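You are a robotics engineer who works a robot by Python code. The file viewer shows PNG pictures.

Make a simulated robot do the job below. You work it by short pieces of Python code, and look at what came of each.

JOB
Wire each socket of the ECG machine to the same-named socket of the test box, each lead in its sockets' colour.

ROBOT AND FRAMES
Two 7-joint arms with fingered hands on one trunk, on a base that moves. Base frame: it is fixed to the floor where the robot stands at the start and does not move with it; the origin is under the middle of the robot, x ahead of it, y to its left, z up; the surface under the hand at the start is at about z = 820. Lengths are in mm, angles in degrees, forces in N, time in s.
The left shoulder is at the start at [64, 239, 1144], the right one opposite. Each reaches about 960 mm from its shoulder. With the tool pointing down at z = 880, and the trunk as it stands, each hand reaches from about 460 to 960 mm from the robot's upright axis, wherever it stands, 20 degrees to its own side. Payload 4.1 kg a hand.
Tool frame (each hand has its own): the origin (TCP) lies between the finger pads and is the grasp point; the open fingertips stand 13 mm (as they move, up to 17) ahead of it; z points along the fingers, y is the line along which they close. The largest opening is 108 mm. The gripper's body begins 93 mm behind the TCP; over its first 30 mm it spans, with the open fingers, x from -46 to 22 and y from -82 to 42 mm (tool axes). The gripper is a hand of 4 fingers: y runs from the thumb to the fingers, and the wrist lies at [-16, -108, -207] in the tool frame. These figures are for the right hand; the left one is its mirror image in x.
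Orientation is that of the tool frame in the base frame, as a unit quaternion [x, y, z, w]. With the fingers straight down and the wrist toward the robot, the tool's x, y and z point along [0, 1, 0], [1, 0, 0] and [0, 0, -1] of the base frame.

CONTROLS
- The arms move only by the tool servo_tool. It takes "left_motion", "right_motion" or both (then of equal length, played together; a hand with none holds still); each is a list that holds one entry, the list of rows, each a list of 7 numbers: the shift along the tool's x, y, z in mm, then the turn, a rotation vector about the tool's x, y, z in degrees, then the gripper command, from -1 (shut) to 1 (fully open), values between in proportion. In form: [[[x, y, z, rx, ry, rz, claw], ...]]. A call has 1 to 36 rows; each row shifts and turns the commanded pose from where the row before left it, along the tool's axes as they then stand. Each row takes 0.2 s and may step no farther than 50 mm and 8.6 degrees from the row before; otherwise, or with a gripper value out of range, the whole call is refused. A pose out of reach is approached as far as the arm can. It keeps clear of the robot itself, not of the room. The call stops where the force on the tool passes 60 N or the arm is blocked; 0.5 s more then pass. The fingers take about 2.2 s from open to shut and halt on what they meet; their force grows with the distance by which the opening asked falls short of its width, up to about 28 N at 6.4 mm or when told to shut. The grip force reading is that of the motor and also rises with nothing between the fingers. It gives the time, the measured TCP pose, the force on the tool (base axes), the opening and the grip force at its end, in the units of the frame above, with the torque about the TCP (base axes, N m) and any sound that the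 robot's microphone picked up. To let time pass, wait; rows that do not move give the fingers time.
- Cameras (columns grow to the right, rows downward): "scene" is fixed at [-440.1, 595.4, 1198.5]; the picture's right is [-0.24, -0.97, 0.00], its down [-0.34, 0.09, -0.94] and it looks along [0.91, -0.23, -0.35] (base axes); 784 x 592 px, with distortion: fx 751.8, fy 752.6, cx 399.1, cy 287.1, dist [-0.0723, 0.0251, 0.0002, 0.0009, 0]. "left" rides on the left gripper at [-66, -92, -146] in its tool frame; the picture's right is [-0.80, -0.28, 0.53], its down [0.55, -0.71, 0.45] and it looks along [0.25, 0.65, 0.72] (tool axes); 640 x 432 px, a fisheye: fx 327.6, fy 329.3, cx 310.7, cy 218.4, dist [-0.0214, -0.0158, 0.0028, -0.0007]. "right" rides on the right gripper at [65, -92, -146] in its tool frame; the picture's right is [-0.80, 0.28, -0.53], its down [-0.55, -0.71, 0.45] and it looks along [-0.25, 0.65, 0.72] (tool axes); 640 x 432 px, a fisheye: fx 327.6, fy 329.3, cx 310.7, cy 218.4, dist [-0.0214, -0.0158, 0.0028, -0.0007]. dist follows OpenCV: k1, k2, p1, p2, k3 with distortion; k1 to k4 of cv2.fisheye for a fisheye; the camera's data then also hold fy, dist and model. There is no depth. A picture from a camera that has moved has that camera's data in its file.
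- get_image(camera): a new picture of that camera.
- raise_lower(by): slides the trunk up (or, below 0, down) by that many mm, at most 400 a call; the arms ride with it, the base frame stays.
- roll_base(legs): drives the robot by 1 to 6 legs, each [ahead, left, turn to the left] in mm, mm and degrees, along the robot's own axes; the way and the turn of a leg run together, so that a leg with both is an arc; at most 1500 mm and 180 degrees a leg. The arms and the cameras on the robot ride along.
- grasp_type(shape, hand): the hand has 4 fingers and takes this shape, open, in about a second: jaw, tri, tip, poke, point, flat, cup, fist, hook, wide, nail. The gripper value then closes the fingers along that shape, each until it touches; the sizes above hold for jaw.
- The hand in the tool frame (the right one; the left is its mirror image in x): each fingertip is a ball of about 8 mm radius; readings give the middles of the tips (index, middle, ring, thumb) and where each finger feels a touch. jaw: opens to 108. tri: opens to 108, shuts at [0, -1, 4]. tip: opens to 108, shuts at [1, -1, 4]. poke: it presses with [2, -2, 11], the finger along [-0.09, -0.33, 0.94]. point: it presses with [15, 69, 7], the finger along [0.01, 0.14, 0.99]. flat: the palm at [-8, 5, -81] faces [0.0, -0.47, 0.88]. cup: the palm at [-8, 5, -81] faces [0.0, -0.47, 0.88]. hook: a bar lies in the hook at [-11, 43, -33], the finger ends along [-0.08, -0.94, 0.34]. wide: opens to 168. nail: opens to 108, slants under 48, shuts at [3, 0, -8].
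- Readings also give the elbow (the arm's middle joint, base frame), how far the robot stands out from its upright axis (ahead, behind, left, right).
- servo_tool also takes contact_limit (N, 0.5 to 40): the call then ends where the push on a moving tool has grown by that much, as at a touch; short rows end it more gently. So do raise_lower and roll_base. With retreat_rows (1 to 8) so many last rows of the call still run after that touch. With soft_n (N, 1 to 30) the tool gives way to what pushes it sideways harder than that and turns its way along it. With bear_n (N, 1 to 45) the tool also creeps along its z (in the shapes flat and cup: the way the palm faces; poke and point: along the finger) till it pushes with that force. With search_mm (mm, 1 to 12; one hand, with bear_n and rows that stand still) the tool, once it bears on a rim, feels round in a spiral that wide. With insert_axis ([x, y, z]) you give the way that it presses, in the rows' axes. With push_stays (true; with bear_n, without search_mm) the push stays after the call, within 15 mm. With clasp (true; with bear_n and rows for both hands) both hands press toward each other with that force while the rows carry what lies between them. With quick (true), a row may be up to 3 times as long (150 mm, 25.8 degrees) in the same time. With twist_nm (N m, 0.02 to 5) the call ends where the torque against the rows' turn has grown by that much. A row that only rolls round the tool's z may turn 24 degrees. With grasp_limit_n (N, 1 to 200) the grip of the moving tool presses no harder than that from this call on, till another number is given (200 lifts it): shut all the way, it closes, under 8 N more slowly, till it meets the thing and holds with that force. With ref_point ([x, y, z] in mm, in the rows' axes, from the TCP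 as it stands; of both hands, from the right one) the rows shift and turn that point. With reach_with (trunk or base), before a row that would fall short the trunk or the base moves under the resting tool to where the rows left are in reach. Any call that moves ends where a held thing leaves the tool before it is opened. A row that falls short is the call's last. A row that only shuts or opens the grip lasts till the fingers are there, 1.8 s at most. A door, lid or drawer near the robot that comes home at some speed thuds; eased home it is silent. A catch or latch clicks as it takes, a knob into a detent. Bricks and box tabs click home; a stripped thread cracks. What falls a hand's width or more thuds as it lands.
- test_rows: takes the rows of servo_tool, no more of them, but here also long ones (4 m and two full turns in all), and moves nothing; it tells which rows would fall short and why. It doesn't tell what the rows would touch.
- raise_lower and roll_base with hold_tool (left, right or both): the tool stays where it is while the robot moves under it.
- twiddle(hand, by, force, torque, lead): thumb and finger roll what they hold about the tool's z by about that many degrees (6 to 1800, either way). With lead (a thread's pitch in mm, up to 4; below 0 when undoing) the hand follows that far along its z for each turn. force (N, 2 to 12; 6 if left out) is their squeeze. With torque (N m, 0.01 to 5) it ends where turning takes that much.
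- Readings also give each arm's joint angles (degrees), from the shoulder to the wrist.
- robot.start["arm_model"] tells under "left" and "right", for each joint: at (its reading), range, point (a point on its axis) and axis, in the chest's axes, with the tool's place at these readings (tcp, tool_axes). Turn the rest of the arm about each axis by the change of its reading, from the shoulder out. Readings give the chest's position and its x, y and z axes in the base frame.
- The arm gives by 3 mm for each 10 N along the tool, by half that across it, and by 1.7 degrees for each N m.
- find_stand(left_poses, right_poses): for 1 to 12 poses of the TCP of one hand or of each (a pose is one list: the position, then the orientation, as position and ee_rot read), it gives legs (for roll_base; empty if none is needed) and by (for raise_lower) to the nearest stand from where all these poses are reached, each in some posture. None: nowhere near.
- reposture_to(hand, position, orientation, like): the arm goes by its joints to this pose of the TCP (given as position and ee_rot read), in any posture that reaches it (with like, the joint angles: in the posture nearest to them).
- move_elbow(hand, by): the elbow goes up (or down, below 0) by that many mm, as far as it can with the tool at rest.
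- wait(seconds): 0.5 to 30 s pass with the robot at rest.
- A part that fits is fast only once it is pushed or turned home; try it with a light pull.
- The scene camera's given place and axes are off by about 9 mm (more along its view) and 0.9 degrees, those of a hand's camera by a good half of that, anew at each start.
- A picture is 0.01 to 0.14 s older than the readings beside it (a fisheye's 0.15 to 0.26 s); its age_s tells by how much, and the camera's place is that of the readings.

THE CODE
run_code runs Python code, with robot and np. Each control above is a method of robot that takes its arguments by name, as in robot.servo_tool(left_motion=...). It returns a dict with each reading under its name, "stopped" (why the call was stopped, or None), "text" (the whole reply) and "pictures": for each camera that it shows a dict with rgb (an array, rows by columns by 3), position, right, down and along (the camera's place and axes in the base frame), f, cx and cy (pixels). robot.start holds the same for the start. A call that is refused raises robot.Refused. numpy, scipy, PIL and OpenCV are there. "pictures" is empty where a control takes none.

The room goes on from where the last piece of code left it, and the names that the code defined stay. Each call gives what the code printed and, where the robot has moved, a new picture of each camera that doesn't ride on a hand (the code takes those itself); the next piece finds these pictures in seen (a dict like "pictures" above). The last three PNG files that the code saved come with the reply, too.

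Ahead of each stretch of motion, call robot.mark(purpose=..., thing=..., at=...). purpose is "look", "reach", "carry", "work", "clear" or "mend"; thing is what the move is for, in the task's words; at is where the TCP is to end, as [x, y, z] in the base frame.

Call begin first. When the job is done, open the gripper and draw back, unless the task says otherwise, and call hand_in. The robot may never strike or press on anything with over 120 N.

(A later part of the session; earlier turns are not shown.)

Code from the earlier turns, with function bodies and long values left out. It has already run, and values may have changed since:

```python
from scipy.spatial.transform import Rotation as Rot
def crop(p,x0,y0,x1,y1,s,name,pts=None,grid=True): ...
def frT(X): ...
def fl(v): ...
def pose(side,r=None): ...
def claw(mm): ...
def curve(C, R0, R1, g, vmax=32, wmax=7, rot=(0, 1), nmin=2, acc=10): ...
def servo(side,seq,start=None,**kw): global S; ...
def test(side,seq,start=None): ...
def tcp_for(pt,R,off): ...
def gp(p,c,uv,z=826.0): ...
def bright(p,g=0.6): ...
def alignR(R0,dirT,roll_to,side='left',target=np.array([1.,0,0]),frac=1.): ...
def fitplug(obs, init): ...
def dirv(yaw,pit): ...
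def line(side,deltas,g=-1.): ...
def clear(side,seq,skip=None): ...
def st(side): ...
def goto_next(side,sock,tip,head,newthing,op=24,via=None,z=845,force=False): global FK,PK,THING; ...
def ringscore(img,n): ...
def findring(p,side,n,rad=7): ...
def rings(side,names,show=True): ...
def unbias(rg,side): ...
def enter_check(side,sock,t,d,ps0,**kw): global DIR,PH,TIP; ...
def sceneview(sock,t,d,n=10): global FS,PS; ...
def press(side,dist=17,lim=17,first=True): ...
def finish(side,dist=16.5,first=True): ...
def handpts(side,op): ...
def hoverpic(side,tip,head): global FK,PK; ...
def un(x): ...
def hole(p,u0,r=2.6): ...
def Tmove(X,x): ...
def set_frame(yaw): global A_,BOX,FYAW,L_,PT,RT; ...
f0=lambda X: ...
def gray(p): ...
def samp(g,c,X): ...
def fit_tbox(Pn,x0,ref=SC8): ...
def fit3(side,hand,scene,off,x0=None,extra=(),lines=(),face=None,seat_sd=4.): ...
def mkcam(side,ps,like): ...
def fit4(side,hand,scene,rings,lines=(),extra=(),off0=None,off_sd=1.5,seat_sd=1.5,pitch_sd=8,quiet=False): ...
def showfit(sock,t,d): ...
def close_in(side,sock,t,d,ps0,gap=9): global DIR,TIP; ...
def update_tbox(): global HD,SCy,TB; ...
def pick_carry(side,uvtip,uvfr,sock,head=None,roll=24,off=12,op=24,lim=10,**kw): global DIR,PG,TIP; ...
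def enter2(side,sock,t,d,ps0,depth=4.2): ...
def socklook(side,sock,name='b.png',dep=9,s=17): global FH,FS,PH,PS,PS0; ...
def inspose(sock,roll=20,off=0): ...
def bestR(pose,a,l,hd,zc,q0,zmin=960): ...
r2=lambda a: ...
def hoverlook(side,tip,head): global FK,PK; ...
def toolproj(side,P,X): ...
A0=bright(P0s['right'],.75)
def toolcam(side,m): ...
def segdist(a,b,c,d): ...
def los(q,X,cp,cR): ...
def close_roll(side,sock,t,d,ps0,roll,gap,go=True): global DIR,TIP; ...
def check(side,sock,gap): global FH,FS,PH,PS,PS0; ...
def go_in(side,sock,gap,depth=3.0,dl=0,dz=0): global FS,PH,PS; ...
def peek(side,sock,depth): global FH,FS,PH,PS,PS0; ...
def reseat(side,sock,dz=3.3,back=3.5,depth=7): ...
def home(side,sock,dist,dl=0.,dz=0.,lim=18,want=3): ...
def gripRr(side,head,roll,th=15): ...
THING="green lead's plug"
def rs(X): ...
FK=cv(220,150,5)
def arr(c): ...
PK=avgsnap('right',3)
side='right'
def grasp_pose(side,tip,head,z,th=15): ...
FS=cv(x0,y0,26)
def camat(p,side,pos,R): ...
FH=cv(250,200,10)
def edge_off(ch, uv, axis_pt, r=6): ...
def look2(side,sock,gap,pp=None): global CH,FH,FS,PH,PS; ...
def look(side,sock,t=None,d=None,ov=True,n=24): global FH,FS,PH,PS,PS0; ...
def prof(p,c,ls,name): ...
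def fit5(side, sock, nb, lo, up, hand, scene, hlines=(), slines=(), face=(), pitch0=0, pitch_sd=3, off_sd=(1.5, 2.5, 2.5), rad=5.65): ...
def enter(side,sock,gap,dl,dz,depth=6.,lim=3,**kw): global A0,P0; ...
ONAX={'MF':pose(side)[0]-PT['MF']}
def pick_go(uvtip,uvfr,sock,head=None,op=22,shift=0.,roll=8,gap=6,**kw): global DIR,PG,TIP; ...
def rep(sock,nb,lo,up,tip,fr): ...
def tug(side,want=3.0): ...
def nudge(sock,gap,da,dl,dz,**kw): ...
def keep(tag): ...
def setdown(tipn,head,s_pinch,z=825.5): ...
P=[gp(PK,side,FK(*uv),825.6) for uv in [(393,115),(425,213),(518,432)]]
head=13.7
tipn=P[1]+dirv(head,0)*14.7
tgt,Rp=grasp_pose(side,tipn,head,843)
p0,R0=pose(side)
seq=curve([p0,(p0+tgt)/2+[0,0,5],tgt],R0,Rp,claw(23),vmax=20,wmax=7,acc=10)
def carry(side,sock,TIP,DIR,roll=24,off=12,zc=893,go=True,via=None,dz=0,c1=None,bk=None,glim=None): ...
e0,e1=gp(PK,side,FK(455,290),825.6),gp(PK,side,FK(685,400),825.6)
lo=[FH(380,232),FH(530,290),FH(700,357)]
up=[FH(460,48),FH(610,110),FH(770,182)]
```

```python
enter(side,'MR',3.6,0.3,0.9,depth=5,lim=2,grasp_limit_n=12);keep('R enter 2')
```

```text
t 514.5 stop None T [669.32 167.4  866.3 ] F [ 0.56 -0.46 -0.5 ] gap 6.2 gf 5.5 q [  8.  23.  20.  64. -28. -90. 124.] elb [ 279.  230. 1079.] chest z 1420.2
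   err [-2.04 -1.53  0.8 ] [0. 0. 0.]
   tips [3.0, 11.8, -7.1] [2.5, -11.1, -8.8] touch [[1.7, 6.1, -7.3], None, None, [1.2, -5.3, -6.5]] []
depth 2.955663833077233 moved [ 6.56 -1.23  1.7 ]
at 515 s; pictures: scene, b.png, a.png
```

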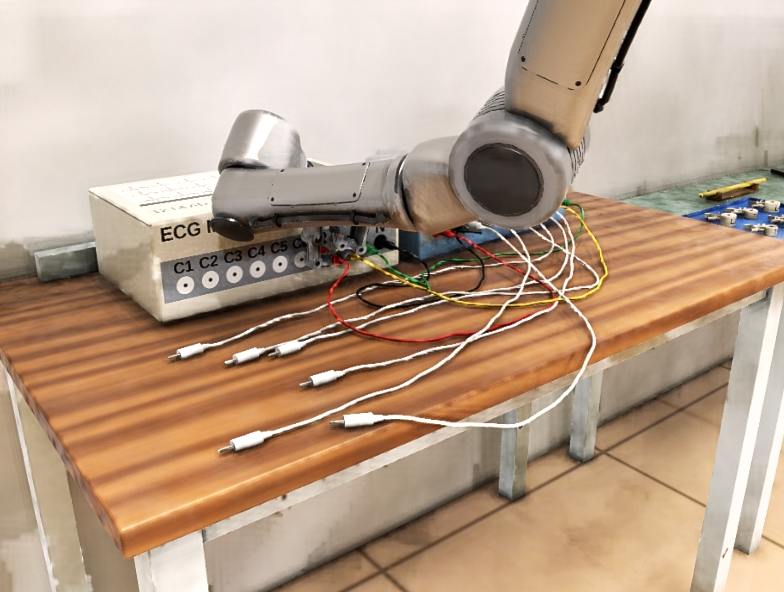

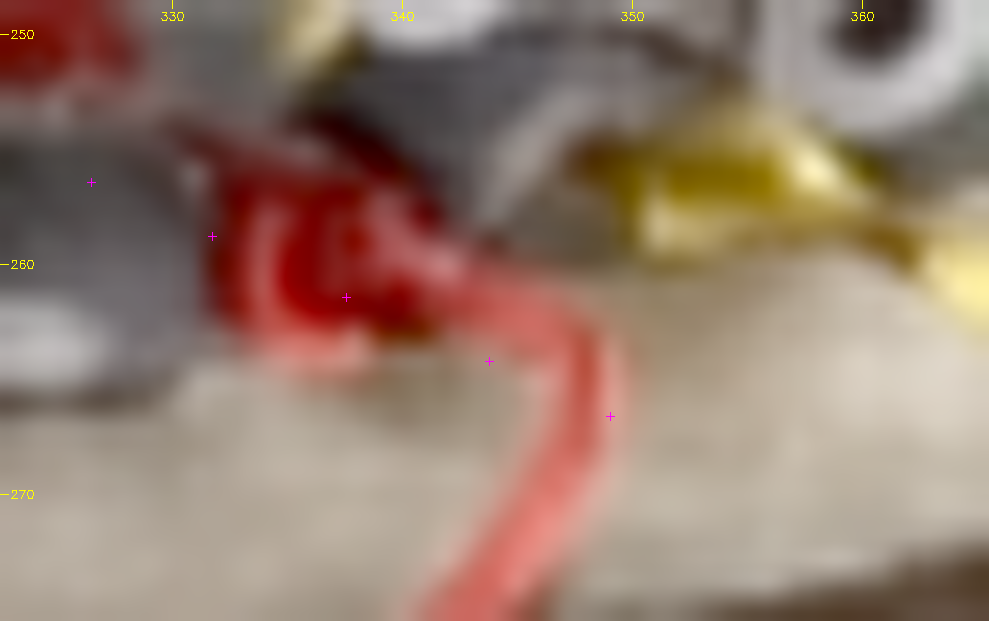

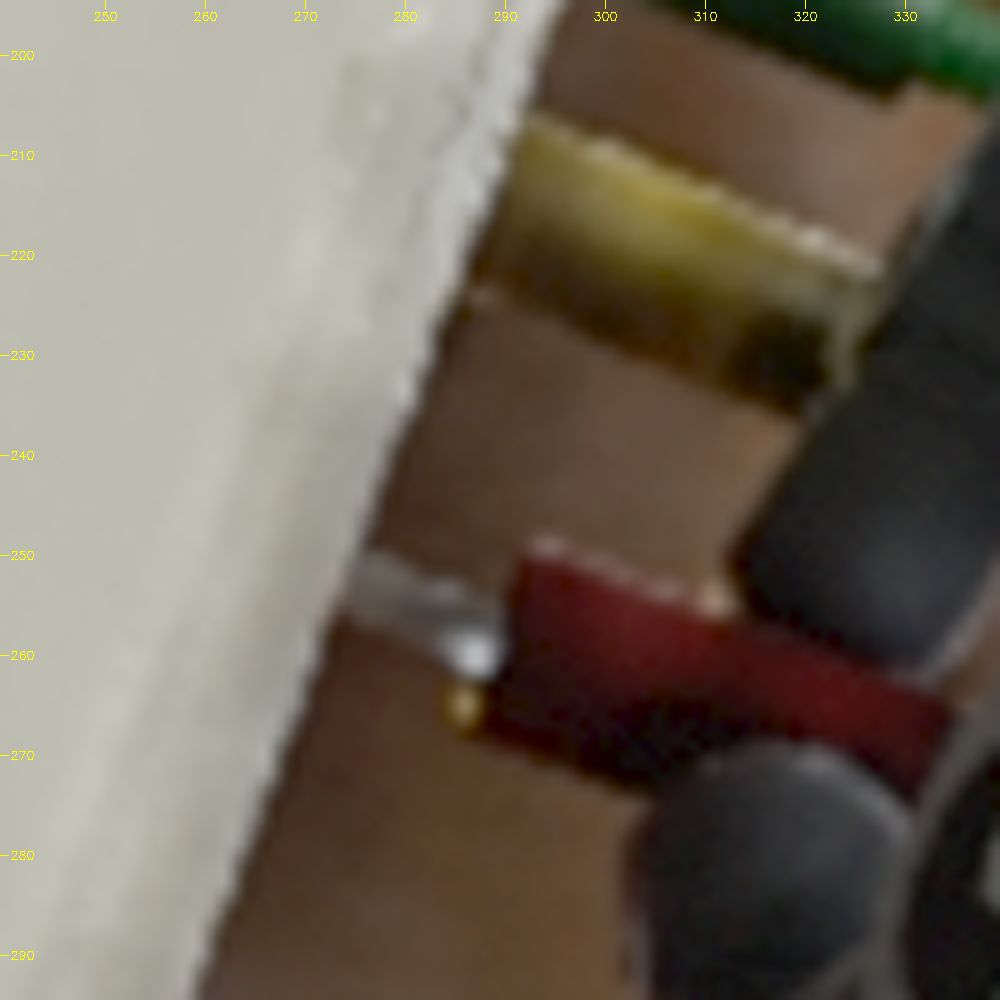

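```python
lo=[FH(510,303),FH(650,358),FH(790,412)];up=[FH(545,115),FH(700,178),FH(860,248)]
rep('MR','ML',lo,up,FH(360,585),FH(497,632))
seq=line(side,[[0.6,0.3,-0.5],[1.5,0.6,-1],[2.7,0.7,-1.2],[4,0.7,-1.2]])
servo(side,seq,contact_limit=3);st(side)
dep=pose(side)[0][0]-A0[0]-3.6;print('depth',dep,pose(side)[0]-PT['MR'])
look2(side,'MR',-dep);keep('R in')
```

```text
nb [ 4.62  4.48  4.29 -7.24 -7.31 -7.1 ] centre -1.38 pin tip 0.29 front -0.15 dir [ 0.    0.76 -0.65] A 696.5 688.3 px [275.55 253.05] [289.25 257.75] TCP-socket [-30.22   0.4   -1.97]
t 515.9 stop stopped in row 4 (right hand): the force on the tool changed by as much as was asked; the commanded pose now lies on the row's line, as far along as the tool got T [673.19 167.78 864.2 ] F [0.49 0.11 0.6 ] gap 6.1 gf 8.5 q [  9.  23.  20.  63. -28. -89. 124.] elb [ 281.  228. 1082.] chest z 1420.2
   err [-0.12 -0.32 -0.9 ] [0. 0. 0.]
   tips [3.1, 11.6, -7.7] [2.5, -11.1, -8.8] touch [[3.4, 5.7, -7.0], None, None, [1.6, -4.8, -8.1]] []
depth 6.832334112865874 [-26.35   0.77  -4.07]
at 516 s; pictures: scene, b.png, a.png
```

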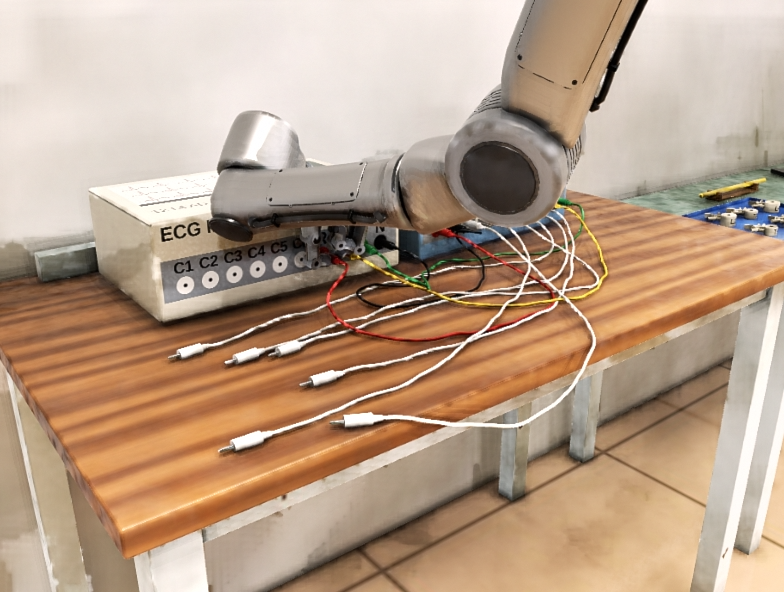

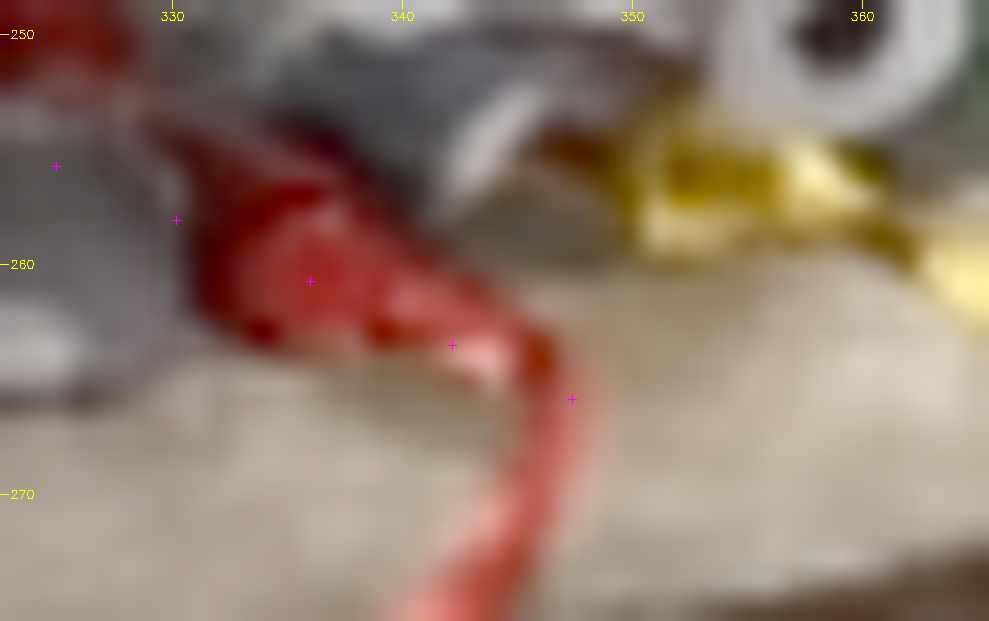

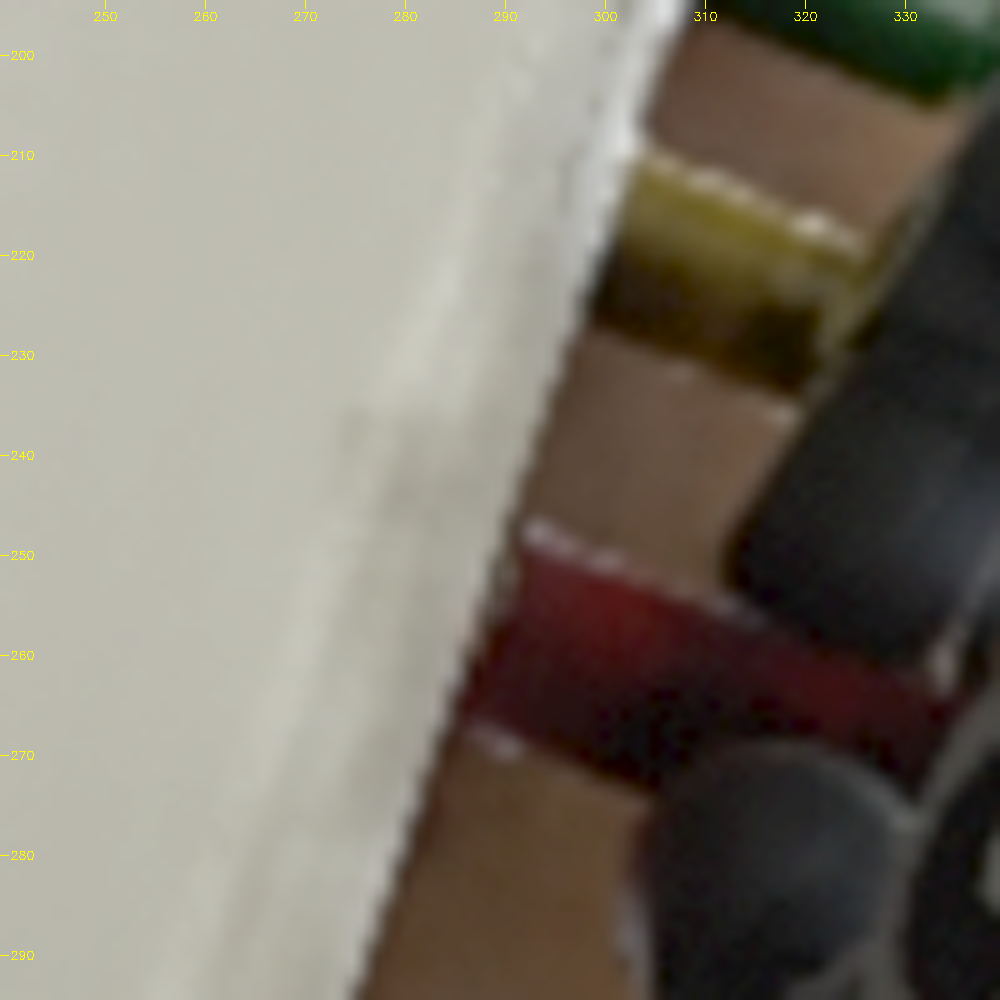

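```python
ok=home(side,'MR',16,dl=0,dz=0);print(ok)
```

```text
t 518.4 stop None T [682.45 167.98 865.  ] F [-13.4   -0.68   0.6 ] gap 7.0 gf 19.6 q [ 11.  24.  20.  60. -27. -88. 125.] elb [ 293.  235. 1085.] chest z 1418.9
   err [-6.74  0.2   0.8 ] [ 0.06  0.1  -0.25]
   tips [3.1, 11.6, -7.7] [2.3, -10.2, -8.9] touch [[2.6, 7.1, -6.9], None, None, [1.6, -4.7, -8.0]] ['heard: snap']
t 519.7 stop None T [681.55 168.16 863.3 ] F [3.85 0.06 1.2 ] gap 4.6 gf 19.9 q [ 10.  24.  20.  62. -28. -89. 124.] elb [ 288.  231. 1088.] chest z 1420.2
   err [ 9.03  0.18 -1.7 ] [-0.05 -0.11  0.14]
   tips [3.1, 11.6, -7.7] [1.7, -8.9, -9.3] touch [[1.4, 6.5, -6.1], None, None, [0.9, -4.2, -6.3]] []
   mean [ 2.6  -1.3   0.85]
moved 0.9046207219421376
True
at 520 s; pictures: scene, a.png, b.png
```

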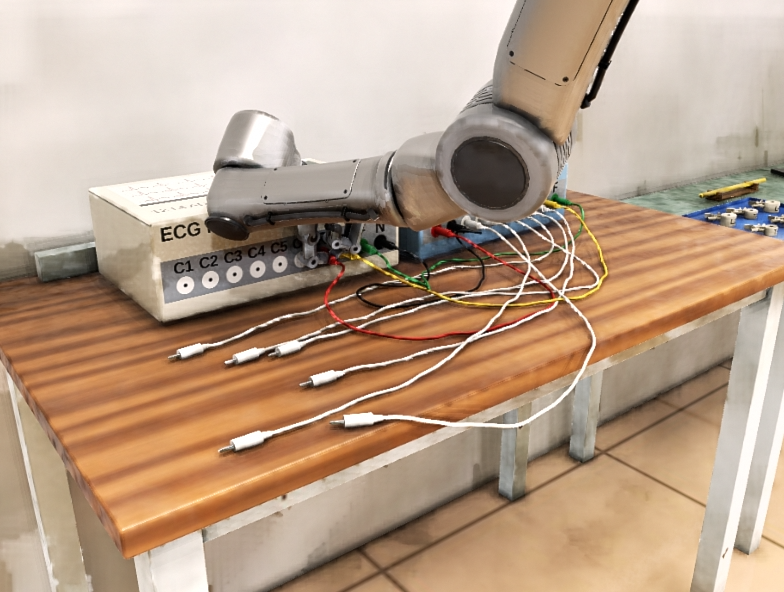

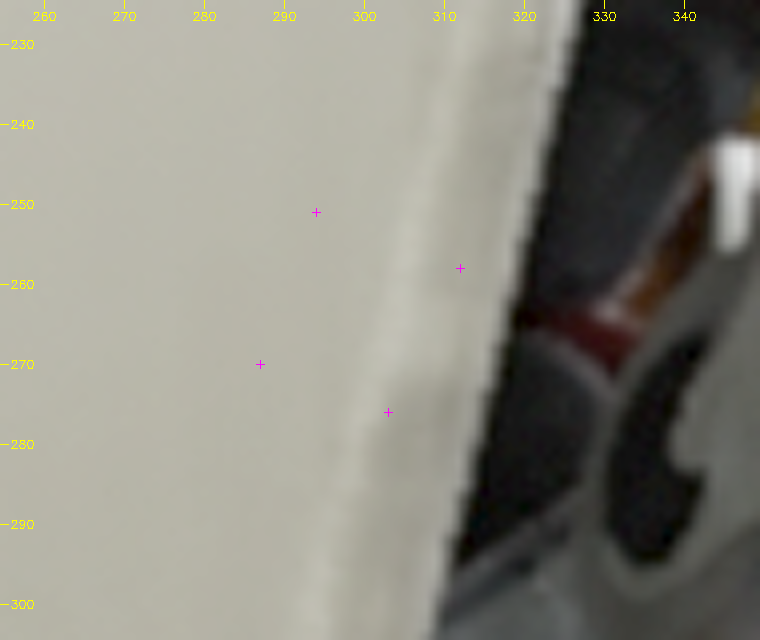

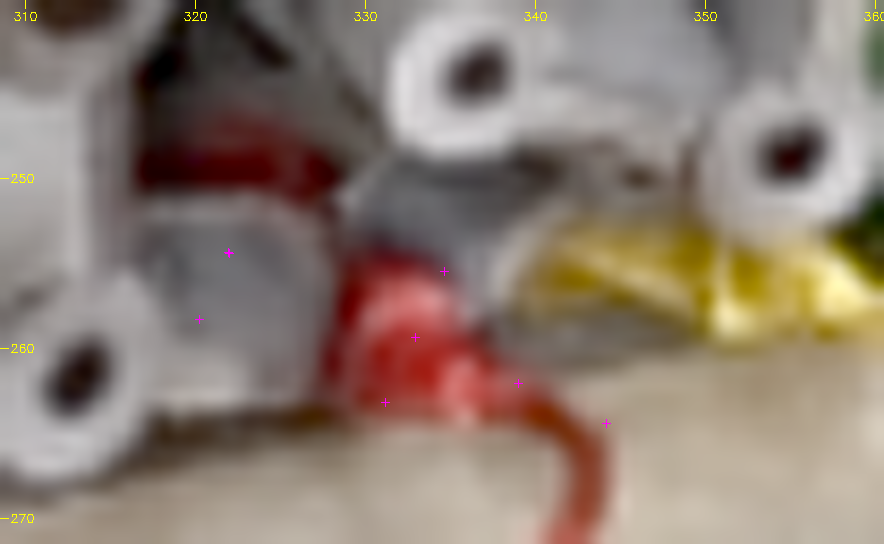

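```python
keep('R home')
ok=goto_next(side,'MR',[452,358,825.6],92,"white C6 lead's plug",via=[490,300,920])
```

```text
24 {'box': (np.float64(6.3), 'tIP1', 0), 'plug': (np.float64(3.6), 'itip', 2, 'ML')} every row is in reach
t 521.2 stop None T [675.33 168.92 876.6 ] F [ 0.26 -0.66  0.  ] gap 24.8 gf 0.1 q [  9.  24.  20.  65. -28. -91. 123.] elb [ 282.  229. 1084.] chest z 1418.5
   err [-3.71 -1.3  -0.04] [0. 0. 0.]
t 526.0 stop None T [449.23 327.68 844.2 ] F [-0.09  0.04  0.3 ] gap 24.4 gf 0.1 q [-31.  27.  -7. 111.  -7. -45.  72.] elb [ 100.   30. 1114.] chest z 1419.1
   err [-3.91  2.4  -0.8 ] [ 0.34  0.04 -0.18]
at 526 s; pictures: scene, a.png, b.png
```

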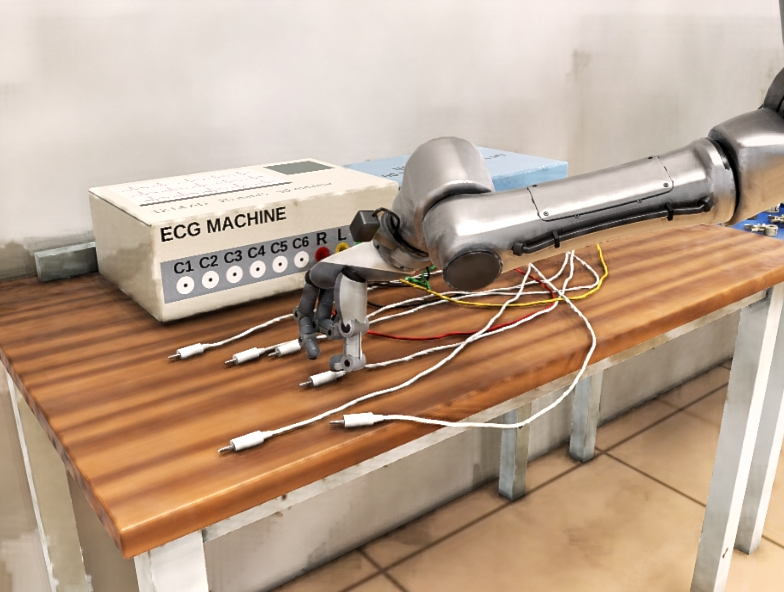

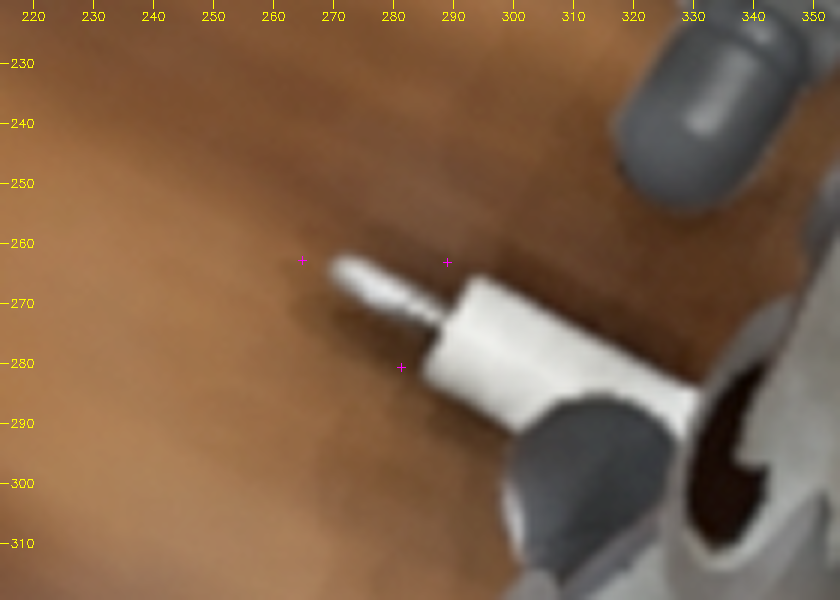

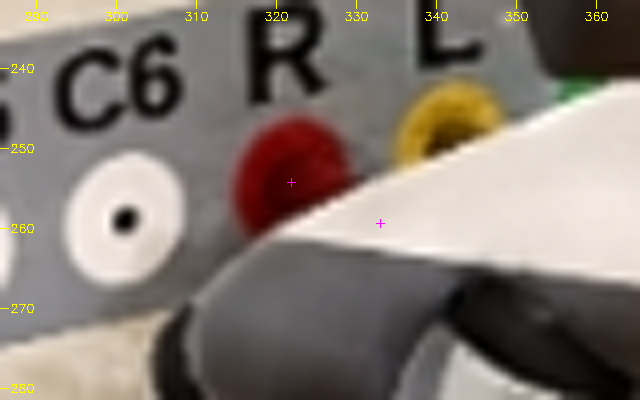

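```python
def hd(a,b):
    e0,e1=gp(PK,side,FK(*a),825.6),gp(PK,side,FK(*b),825.6);return np.degrees(np.arctan2(*(e0-e1)[[1,0]]))
h=np.mean([hd((480,275),(697,390)),hd((330,265),(449,326)),hd((480,275),(697,390))]);print(hd((480,275),(697,390)),hd((426,377),(515,428)),h)
pick_go(FK(330,265),FK(449,326),'MC6',head=h,op=24,via=[565,210,890],c1=[470,305,905],glim=9);keep('C6 check')
```

```text
86.9114315238689 84.84823125985824 87.44970162191474
[452.93 355.1  825.6 ] [452.57 341.17 825.6 ] 88.52624181800641
t 527.3 stop None T [453.77 322.09 822.  ] F [-0.3   0.57 -0.3 ] gap 24.4 gf 0.0 q [-30.  23.  -6. 107. -10. -45.  74.] elb [  88.   52. 1103.] chest z 1419.1
   err [ 2.01 -1.06  0.5 ] [ 0.11 -0.1   0.09]
t 530.3 stop None T [453.7  322.67 819.9 ] F [-0.07 -0.41  3.7 ] gap 8.4 gf 5.6 q [-29.  23.  -6. 106. -11. -44.  74.] elb [  86.   54. 1100.] chest z 1419.1
   tips [3.6, 12.1, -7.7] [2.4, -11.8, -9.1] touch [[2.8, 5.9, -4.8], None, None, [0.8, -6.1, -7.5]] []
25 {'box': (np.float64(27.6), 'tIP1', 24), 'plug': (np.float64(8.3), 'iDIP', 24, 'MR')} every row is in reach
t 535.8 stop None T [661.13 198.06 866.2 ] F [ 0.82 -0.36 -0.3 ] gap 6.0 gf 9.1 q [ 11.  19.  23.  64. -34. -90. 122.] elb [ 270.  261. 1074.] chest z 1419.6
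   err [-0.53 -2.43  1.26] [-0.01  0.13  0.1 ]
   tips [3.9, 10.9, -7.4] [2.2, -11.1, -9.1] touch [[3.1, 5.9, -5.8], None, None, [2.3, -5.1, -6.9]] []
at 536 s; pictures: scene, c.png, b.png, a.png
```

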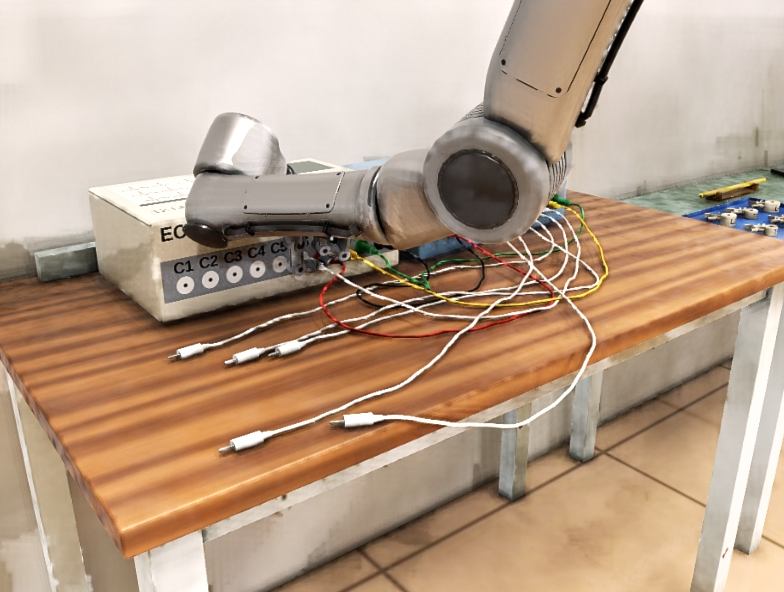

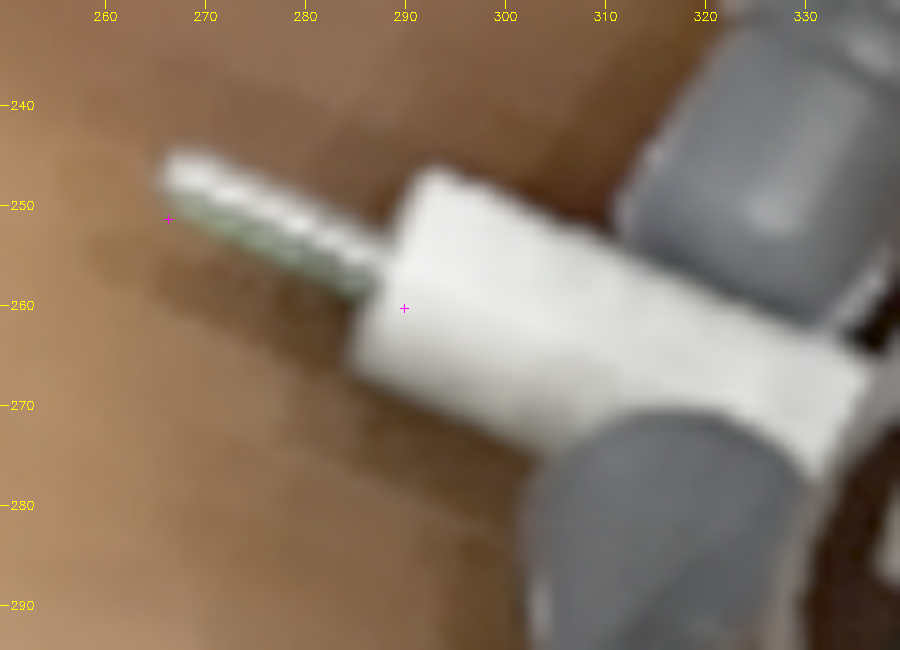

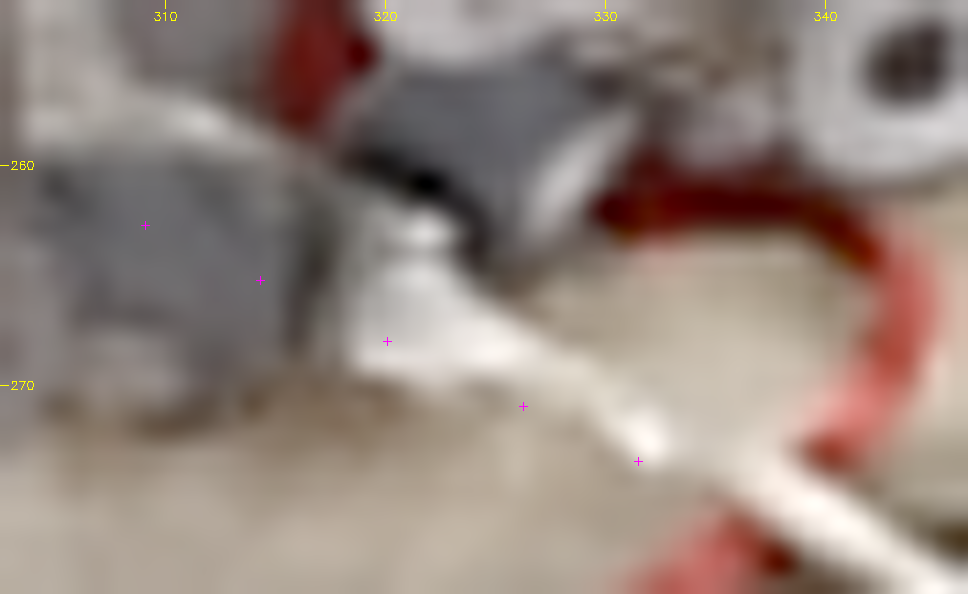

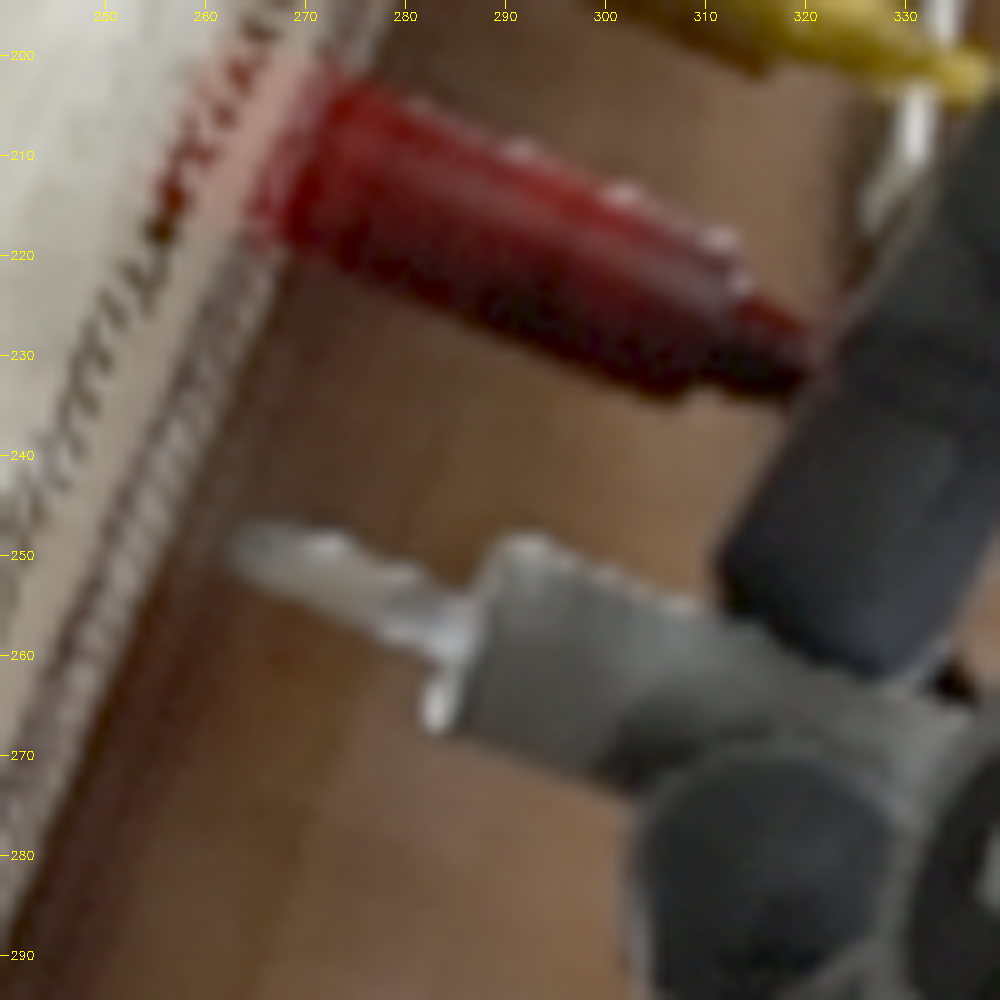

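```python
lo=[FH(320,262),FH(480,325),FH(640,392)];up=[FH(390,92),FH(530,145),FH(690,215)]
rep('MC6','MR',lo,up,FH(232,545),FH(470,637))
t,d=fit5(side,'MC6','MR',lo,up,[(0,FH(232,545),.6),(14.7,FH(470,637),.5)],[(42.5,FS(427,301),.8),(57.5,FS(565,368),1.2)],face=[FH(305,160)],pitch0=-1,pitch_sd=2)
```

```text
nb [ 4.5   4.34  4.44 -6.98 -7.26 -7.03] centre -1.33 pin tip -1.64 front -1.86 dir [ 0.    0.76 -0.65] A 695.9 681.5 px [262.75 249.05] [286.55 258.25] TCP-socket [-38.41  -2.95  -2.07]
socket - tip [4.64 2.45 0.47] yaw,pitch [ 1.01 -1.43] cam off [-1.17  1.22 -0.58] sd [0.53 1.64 1.67 2.09 1.85] 
res [-0.7  0.1  0.6 -0.1 -0.4  0.8 -0.3  0.2 -0.3  0.2 -0.8  0.5 -0.2  0.9 -0.6 -0.2] 
in tool (reading) [32.97 -2.06  7.18] [ 0.96 -0.07  0.28]
at 536 s; pictures: none, as the robot has not moved
```

```python
robot.mark(purpose="work",thing=THING+" into socket C6 of the ECG machine",at=fl(frT(PT['MC6']+ONAX['MF'])))
enter(side,'MC6',4.6,1.2,0.3,depth=6,lim=2,grasp_limit_n=10);keep('C6 enter')
```

```text
t 537.7 stop stopped in row 7 (right hand): the force on the tool changed by as much as was asked; the commanded pose now lies on the row's line, as far along as the tool got T [669.56 201.36 864.2 ] F [-0.46 -0.56  0.4 ] gap 4.6 gf 10.0 q [ 12.  19.  23.  62. -34. -90. 123.] elb [ 278.  264. 1078.] chest z 1419.6
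   err [-2.17  2.09 -2.3 ] [-0.03 -0.11  0.01]
   tips [3.5, 10.8, -7.6] [1.9, -9.6, -9.3] touch [[2.7, 5.4, -5.6], None, None, [1.8, -4.7, -6.3]] []
depth 3.8302174007854095 moved [ 8.43  3.29 -2.  ]
at 538 s; pictures: scene, b.png, a.png
```

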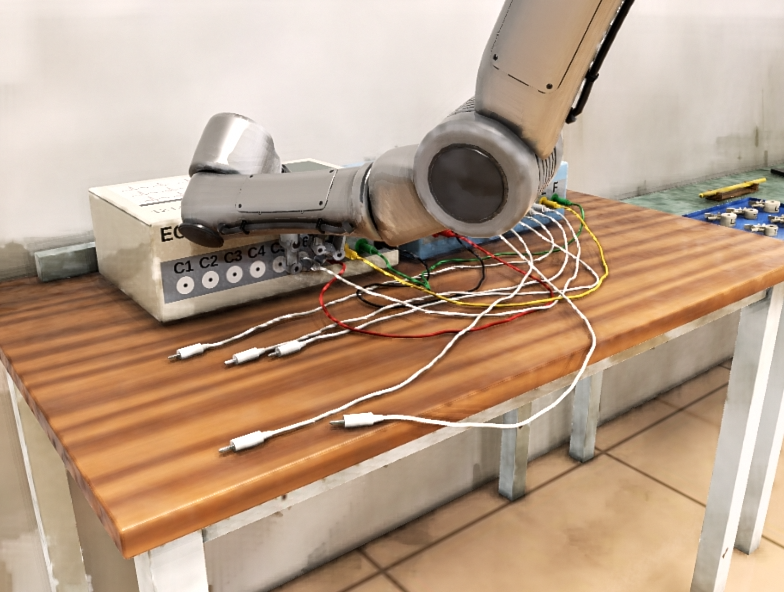

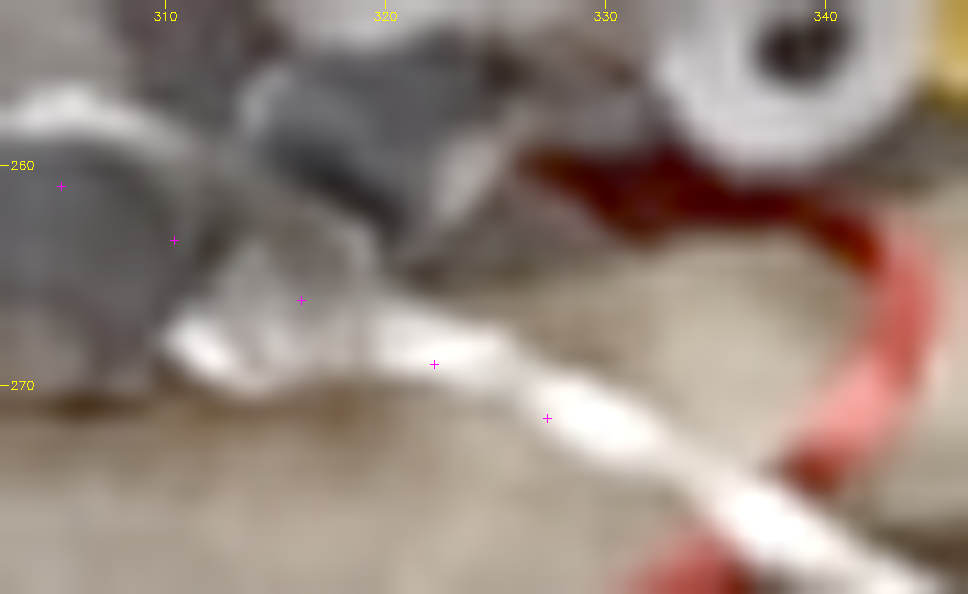

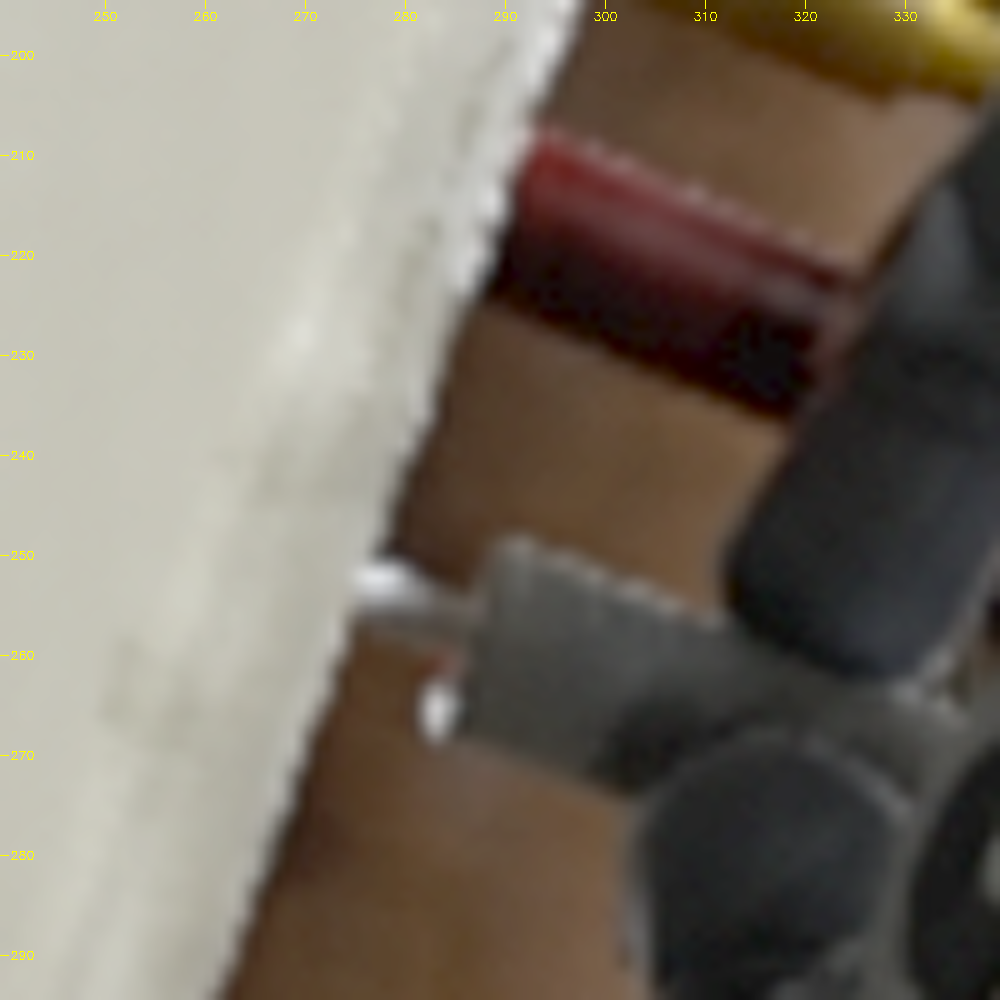

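```python
def deeper(sock,gap,da=4.5,dl=0,dz=0,lim=4,**kw):
    seq=line(side,[[da*f,dl*min(1,2*f),dz*min(1,2*f)] for f in (0.2,0.45,0.72,1)])
    servo(side,seq,contact_limit=lim,**kw);st(side)
    dep=pose(side)[0][0]-A0[0]-gap;print('depth',dep,pose(side)[0]-PT[sock])
    look2(side,sock,-dep);keep(sock+' in')
deeper('MC6',4.6,5,-0.3,0.6,lim=4.5,grasp_limit_n=11)
```

```text
t 538.9 stop None T [672.87 199.69 864.1 ] F [-4.   -0.65 -0.3 ] gap 5.5 gf 11.1 q [ 13.  20.  23.  61. -34. -89. 123.] elb [ 282.  264. 1079.] chest z 1419.6
   err [-1.69 -1.37 -0.7 ] [ 0.03  0.11 -0.01]
   tips [4.1, 11.3, -6.9] [1.9, -9.6, -9.3] touch [[3.5, 6.4, -5.5], None, None, [2.5, -4.4, -7.3]] []
depth 7.1390417782299895 [-26.67  -1.32  -4.17]
at 539 s; pictures: scene, b.png, a.png
```

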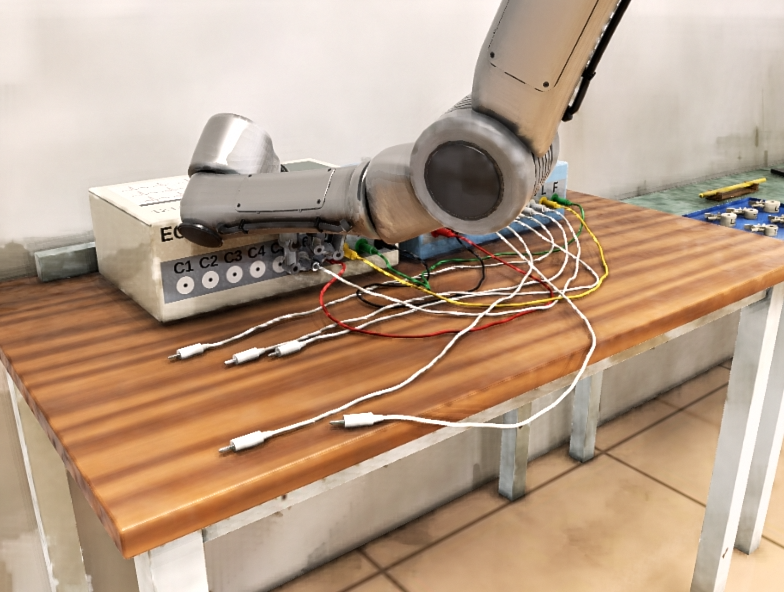

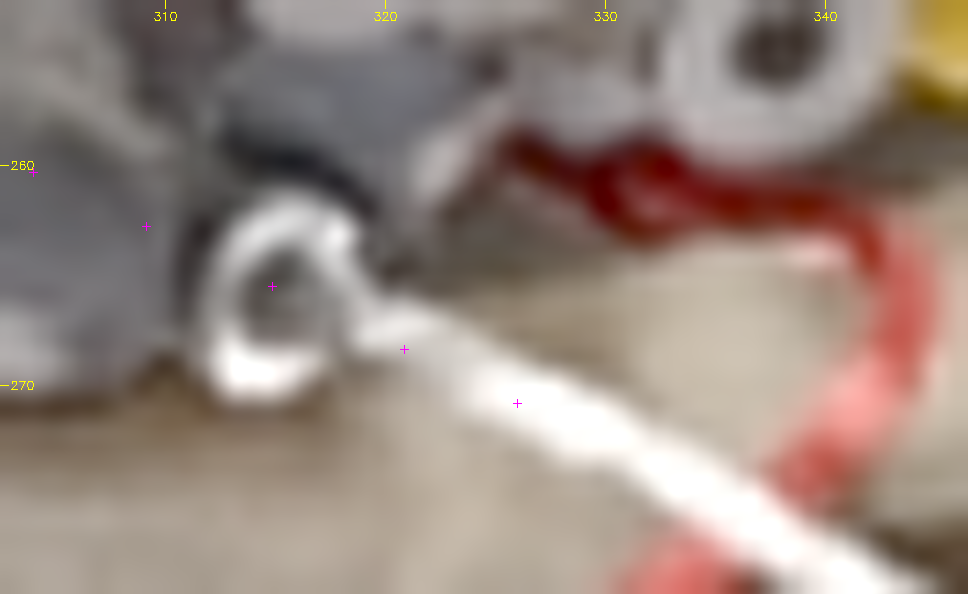

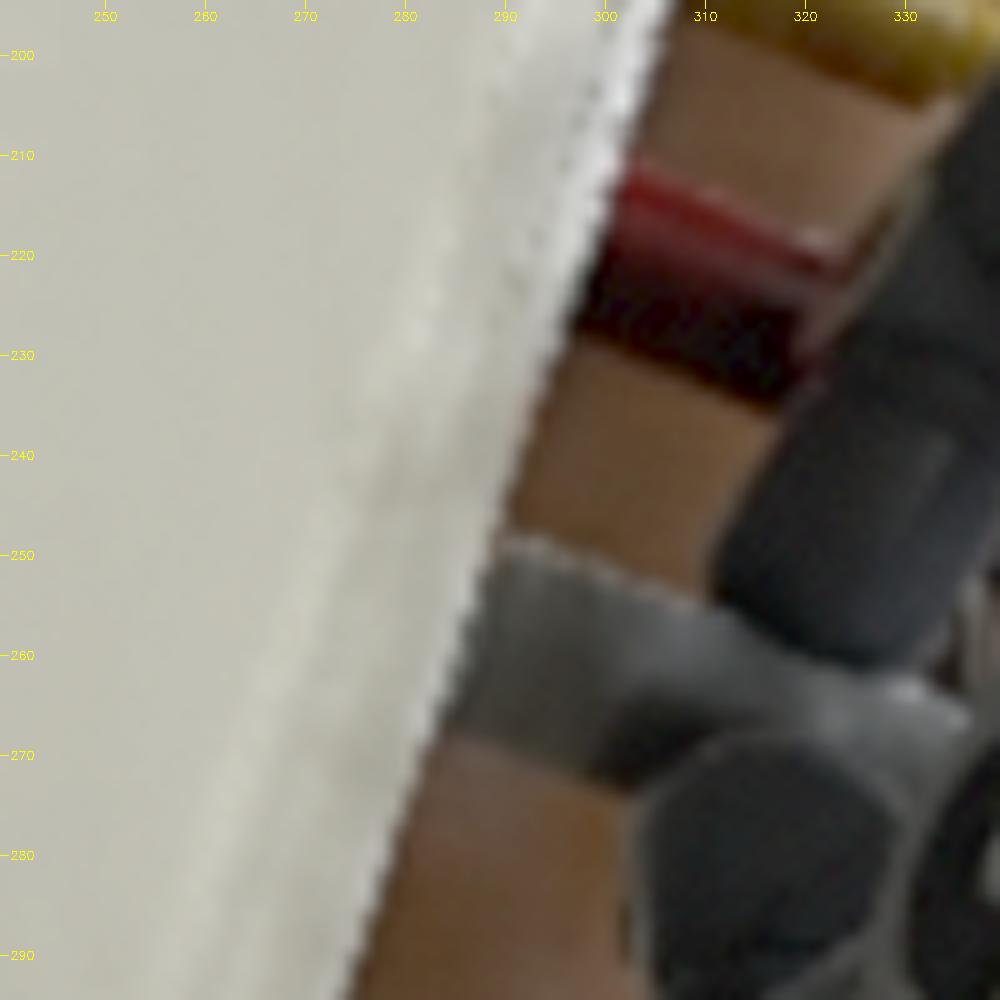

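```python
ok=home(side,'MC6',14,dl=0.3,dz=0.2);print(ok);keep('C6 home')
```

```text
t 541.0 stop None T [683.31 202.1  865.9 ] F [-15.06   2.01   1.7 ] gap 4.4 gf 19.4 q [ 14.  21.  23.  58. -33. -88. 123.] elb [ 293.  267. 1086.] chest z 1420.4
   err [-3.55  2.11  1.6 ] [-0.11  0.03 -0.02]
   tips [3.2, 10.5, -7.8] [1.9, -9.6, -9.3] touch [[1.1, 6.2, -5.4], None, None, [1.3, -4.8, -3.9]] ['heard: snap']
t 541.9 stop None T [681.41 200.75 865.  ] F [5.08 0.39 0.9 ] gap 4.1 gf 19.9 q [ 14.  20.  23.  60. -34. -89. 123.] elb [ 291.  266. 1084.] chest z 1419.9
   err [ 9.04 -1.35 -0.9 ] [ 0.13 -0.39  0.07]
   tips [3.2, 10.5, -7.8] [1.9, -9.6, -9.3] touch [[1.4, 6.1, -4.8], None, None, [1.4, -4.7, -4.5]] []
   mean [ 4.29 -0.18  1.88]
moved 1.9016698769825098
True
at 542 s; pictures: scene, a.png, b.png
```

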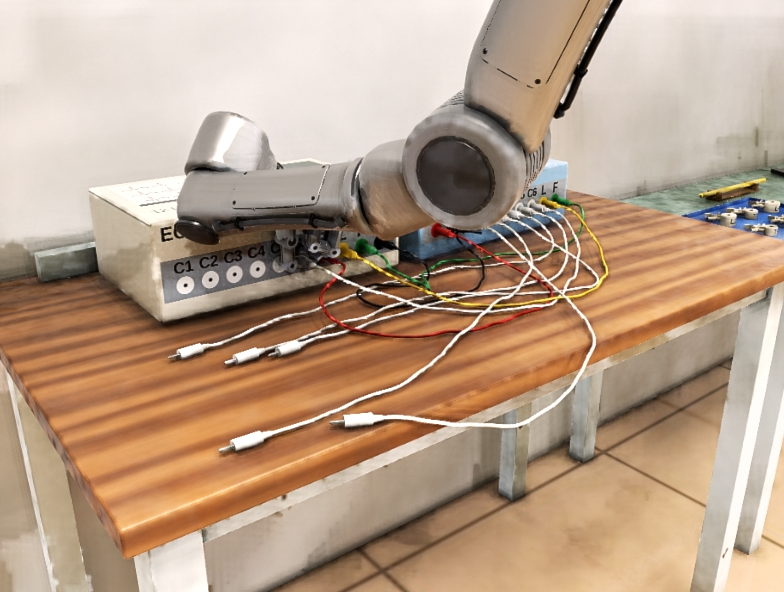

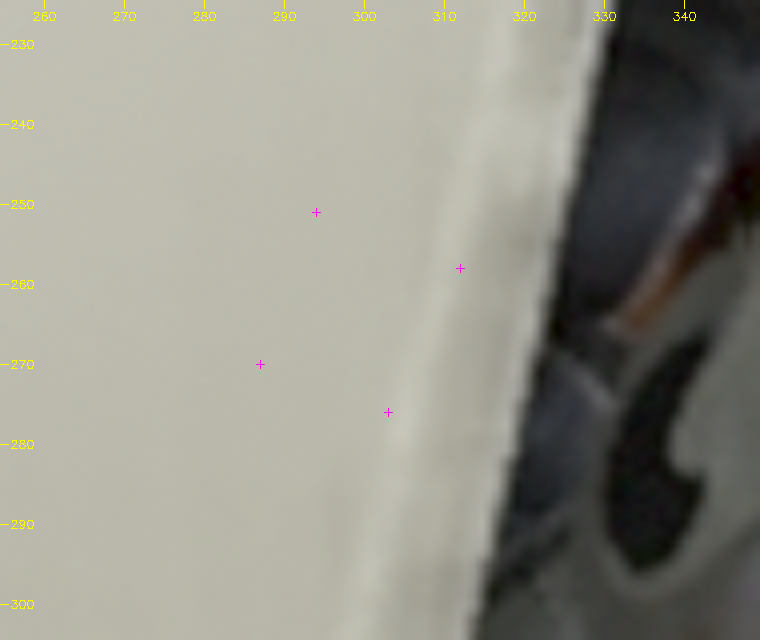

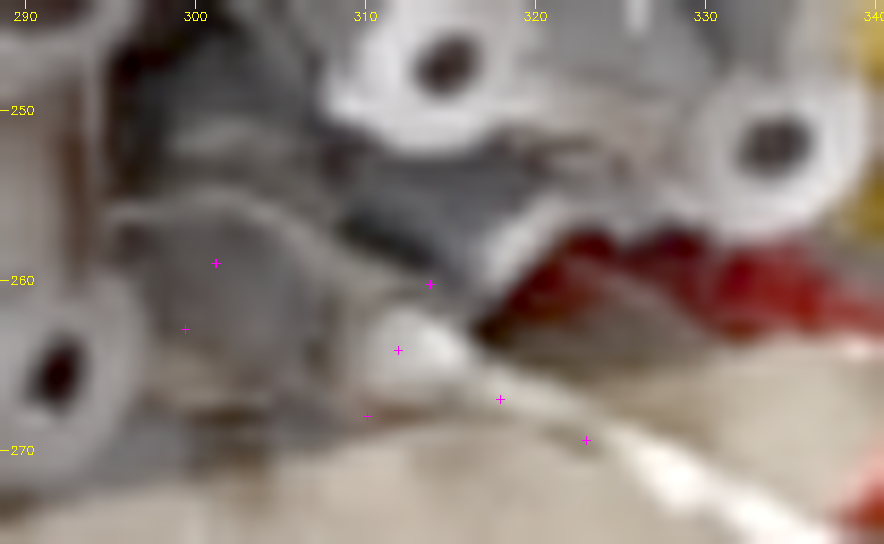

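```python
ok=goto_next(side,'MC6',[552,397,825.6],91,"white C5 lead's plug",via=[555,335,915],op=22)
crop(bright(PK,.7),150,150,450,400,3.5,'b.png');
```

```text
23 {'box': (np.float64(6.4), 'tIP1', 0), 'plug': (np.float64(3.8), 'itip', 2, 'MR')} every row is in reach
t 543.4 stop None T [675.63 202.74 879.5 ] F [-0.22  0.75 -0.3 ] gap 23.6 gf 0.1 q [ 13.  20.  24.  63. -34. -91. 121.] elb [ 286.  265. 1079.] chest z 1419.3
   err [-3.26 -0.08  1.17] [-0.07  0.15 -0.04]
t 547.4 stop None T [547.34 364.72 843.5 ] F [ 0.21 -0.53  0.6 ] gap 22.5 gf 0.0 q [-17.  26.  -2. 100.   1. -49.  63.] elb [ 168.   96. 1086.] chest z 1420.2
   err [-5.23  0.46 -1.5 ] [-0.12  0.02 -0.21]
at 547 s; pictures: scene, a.png, b.png
```

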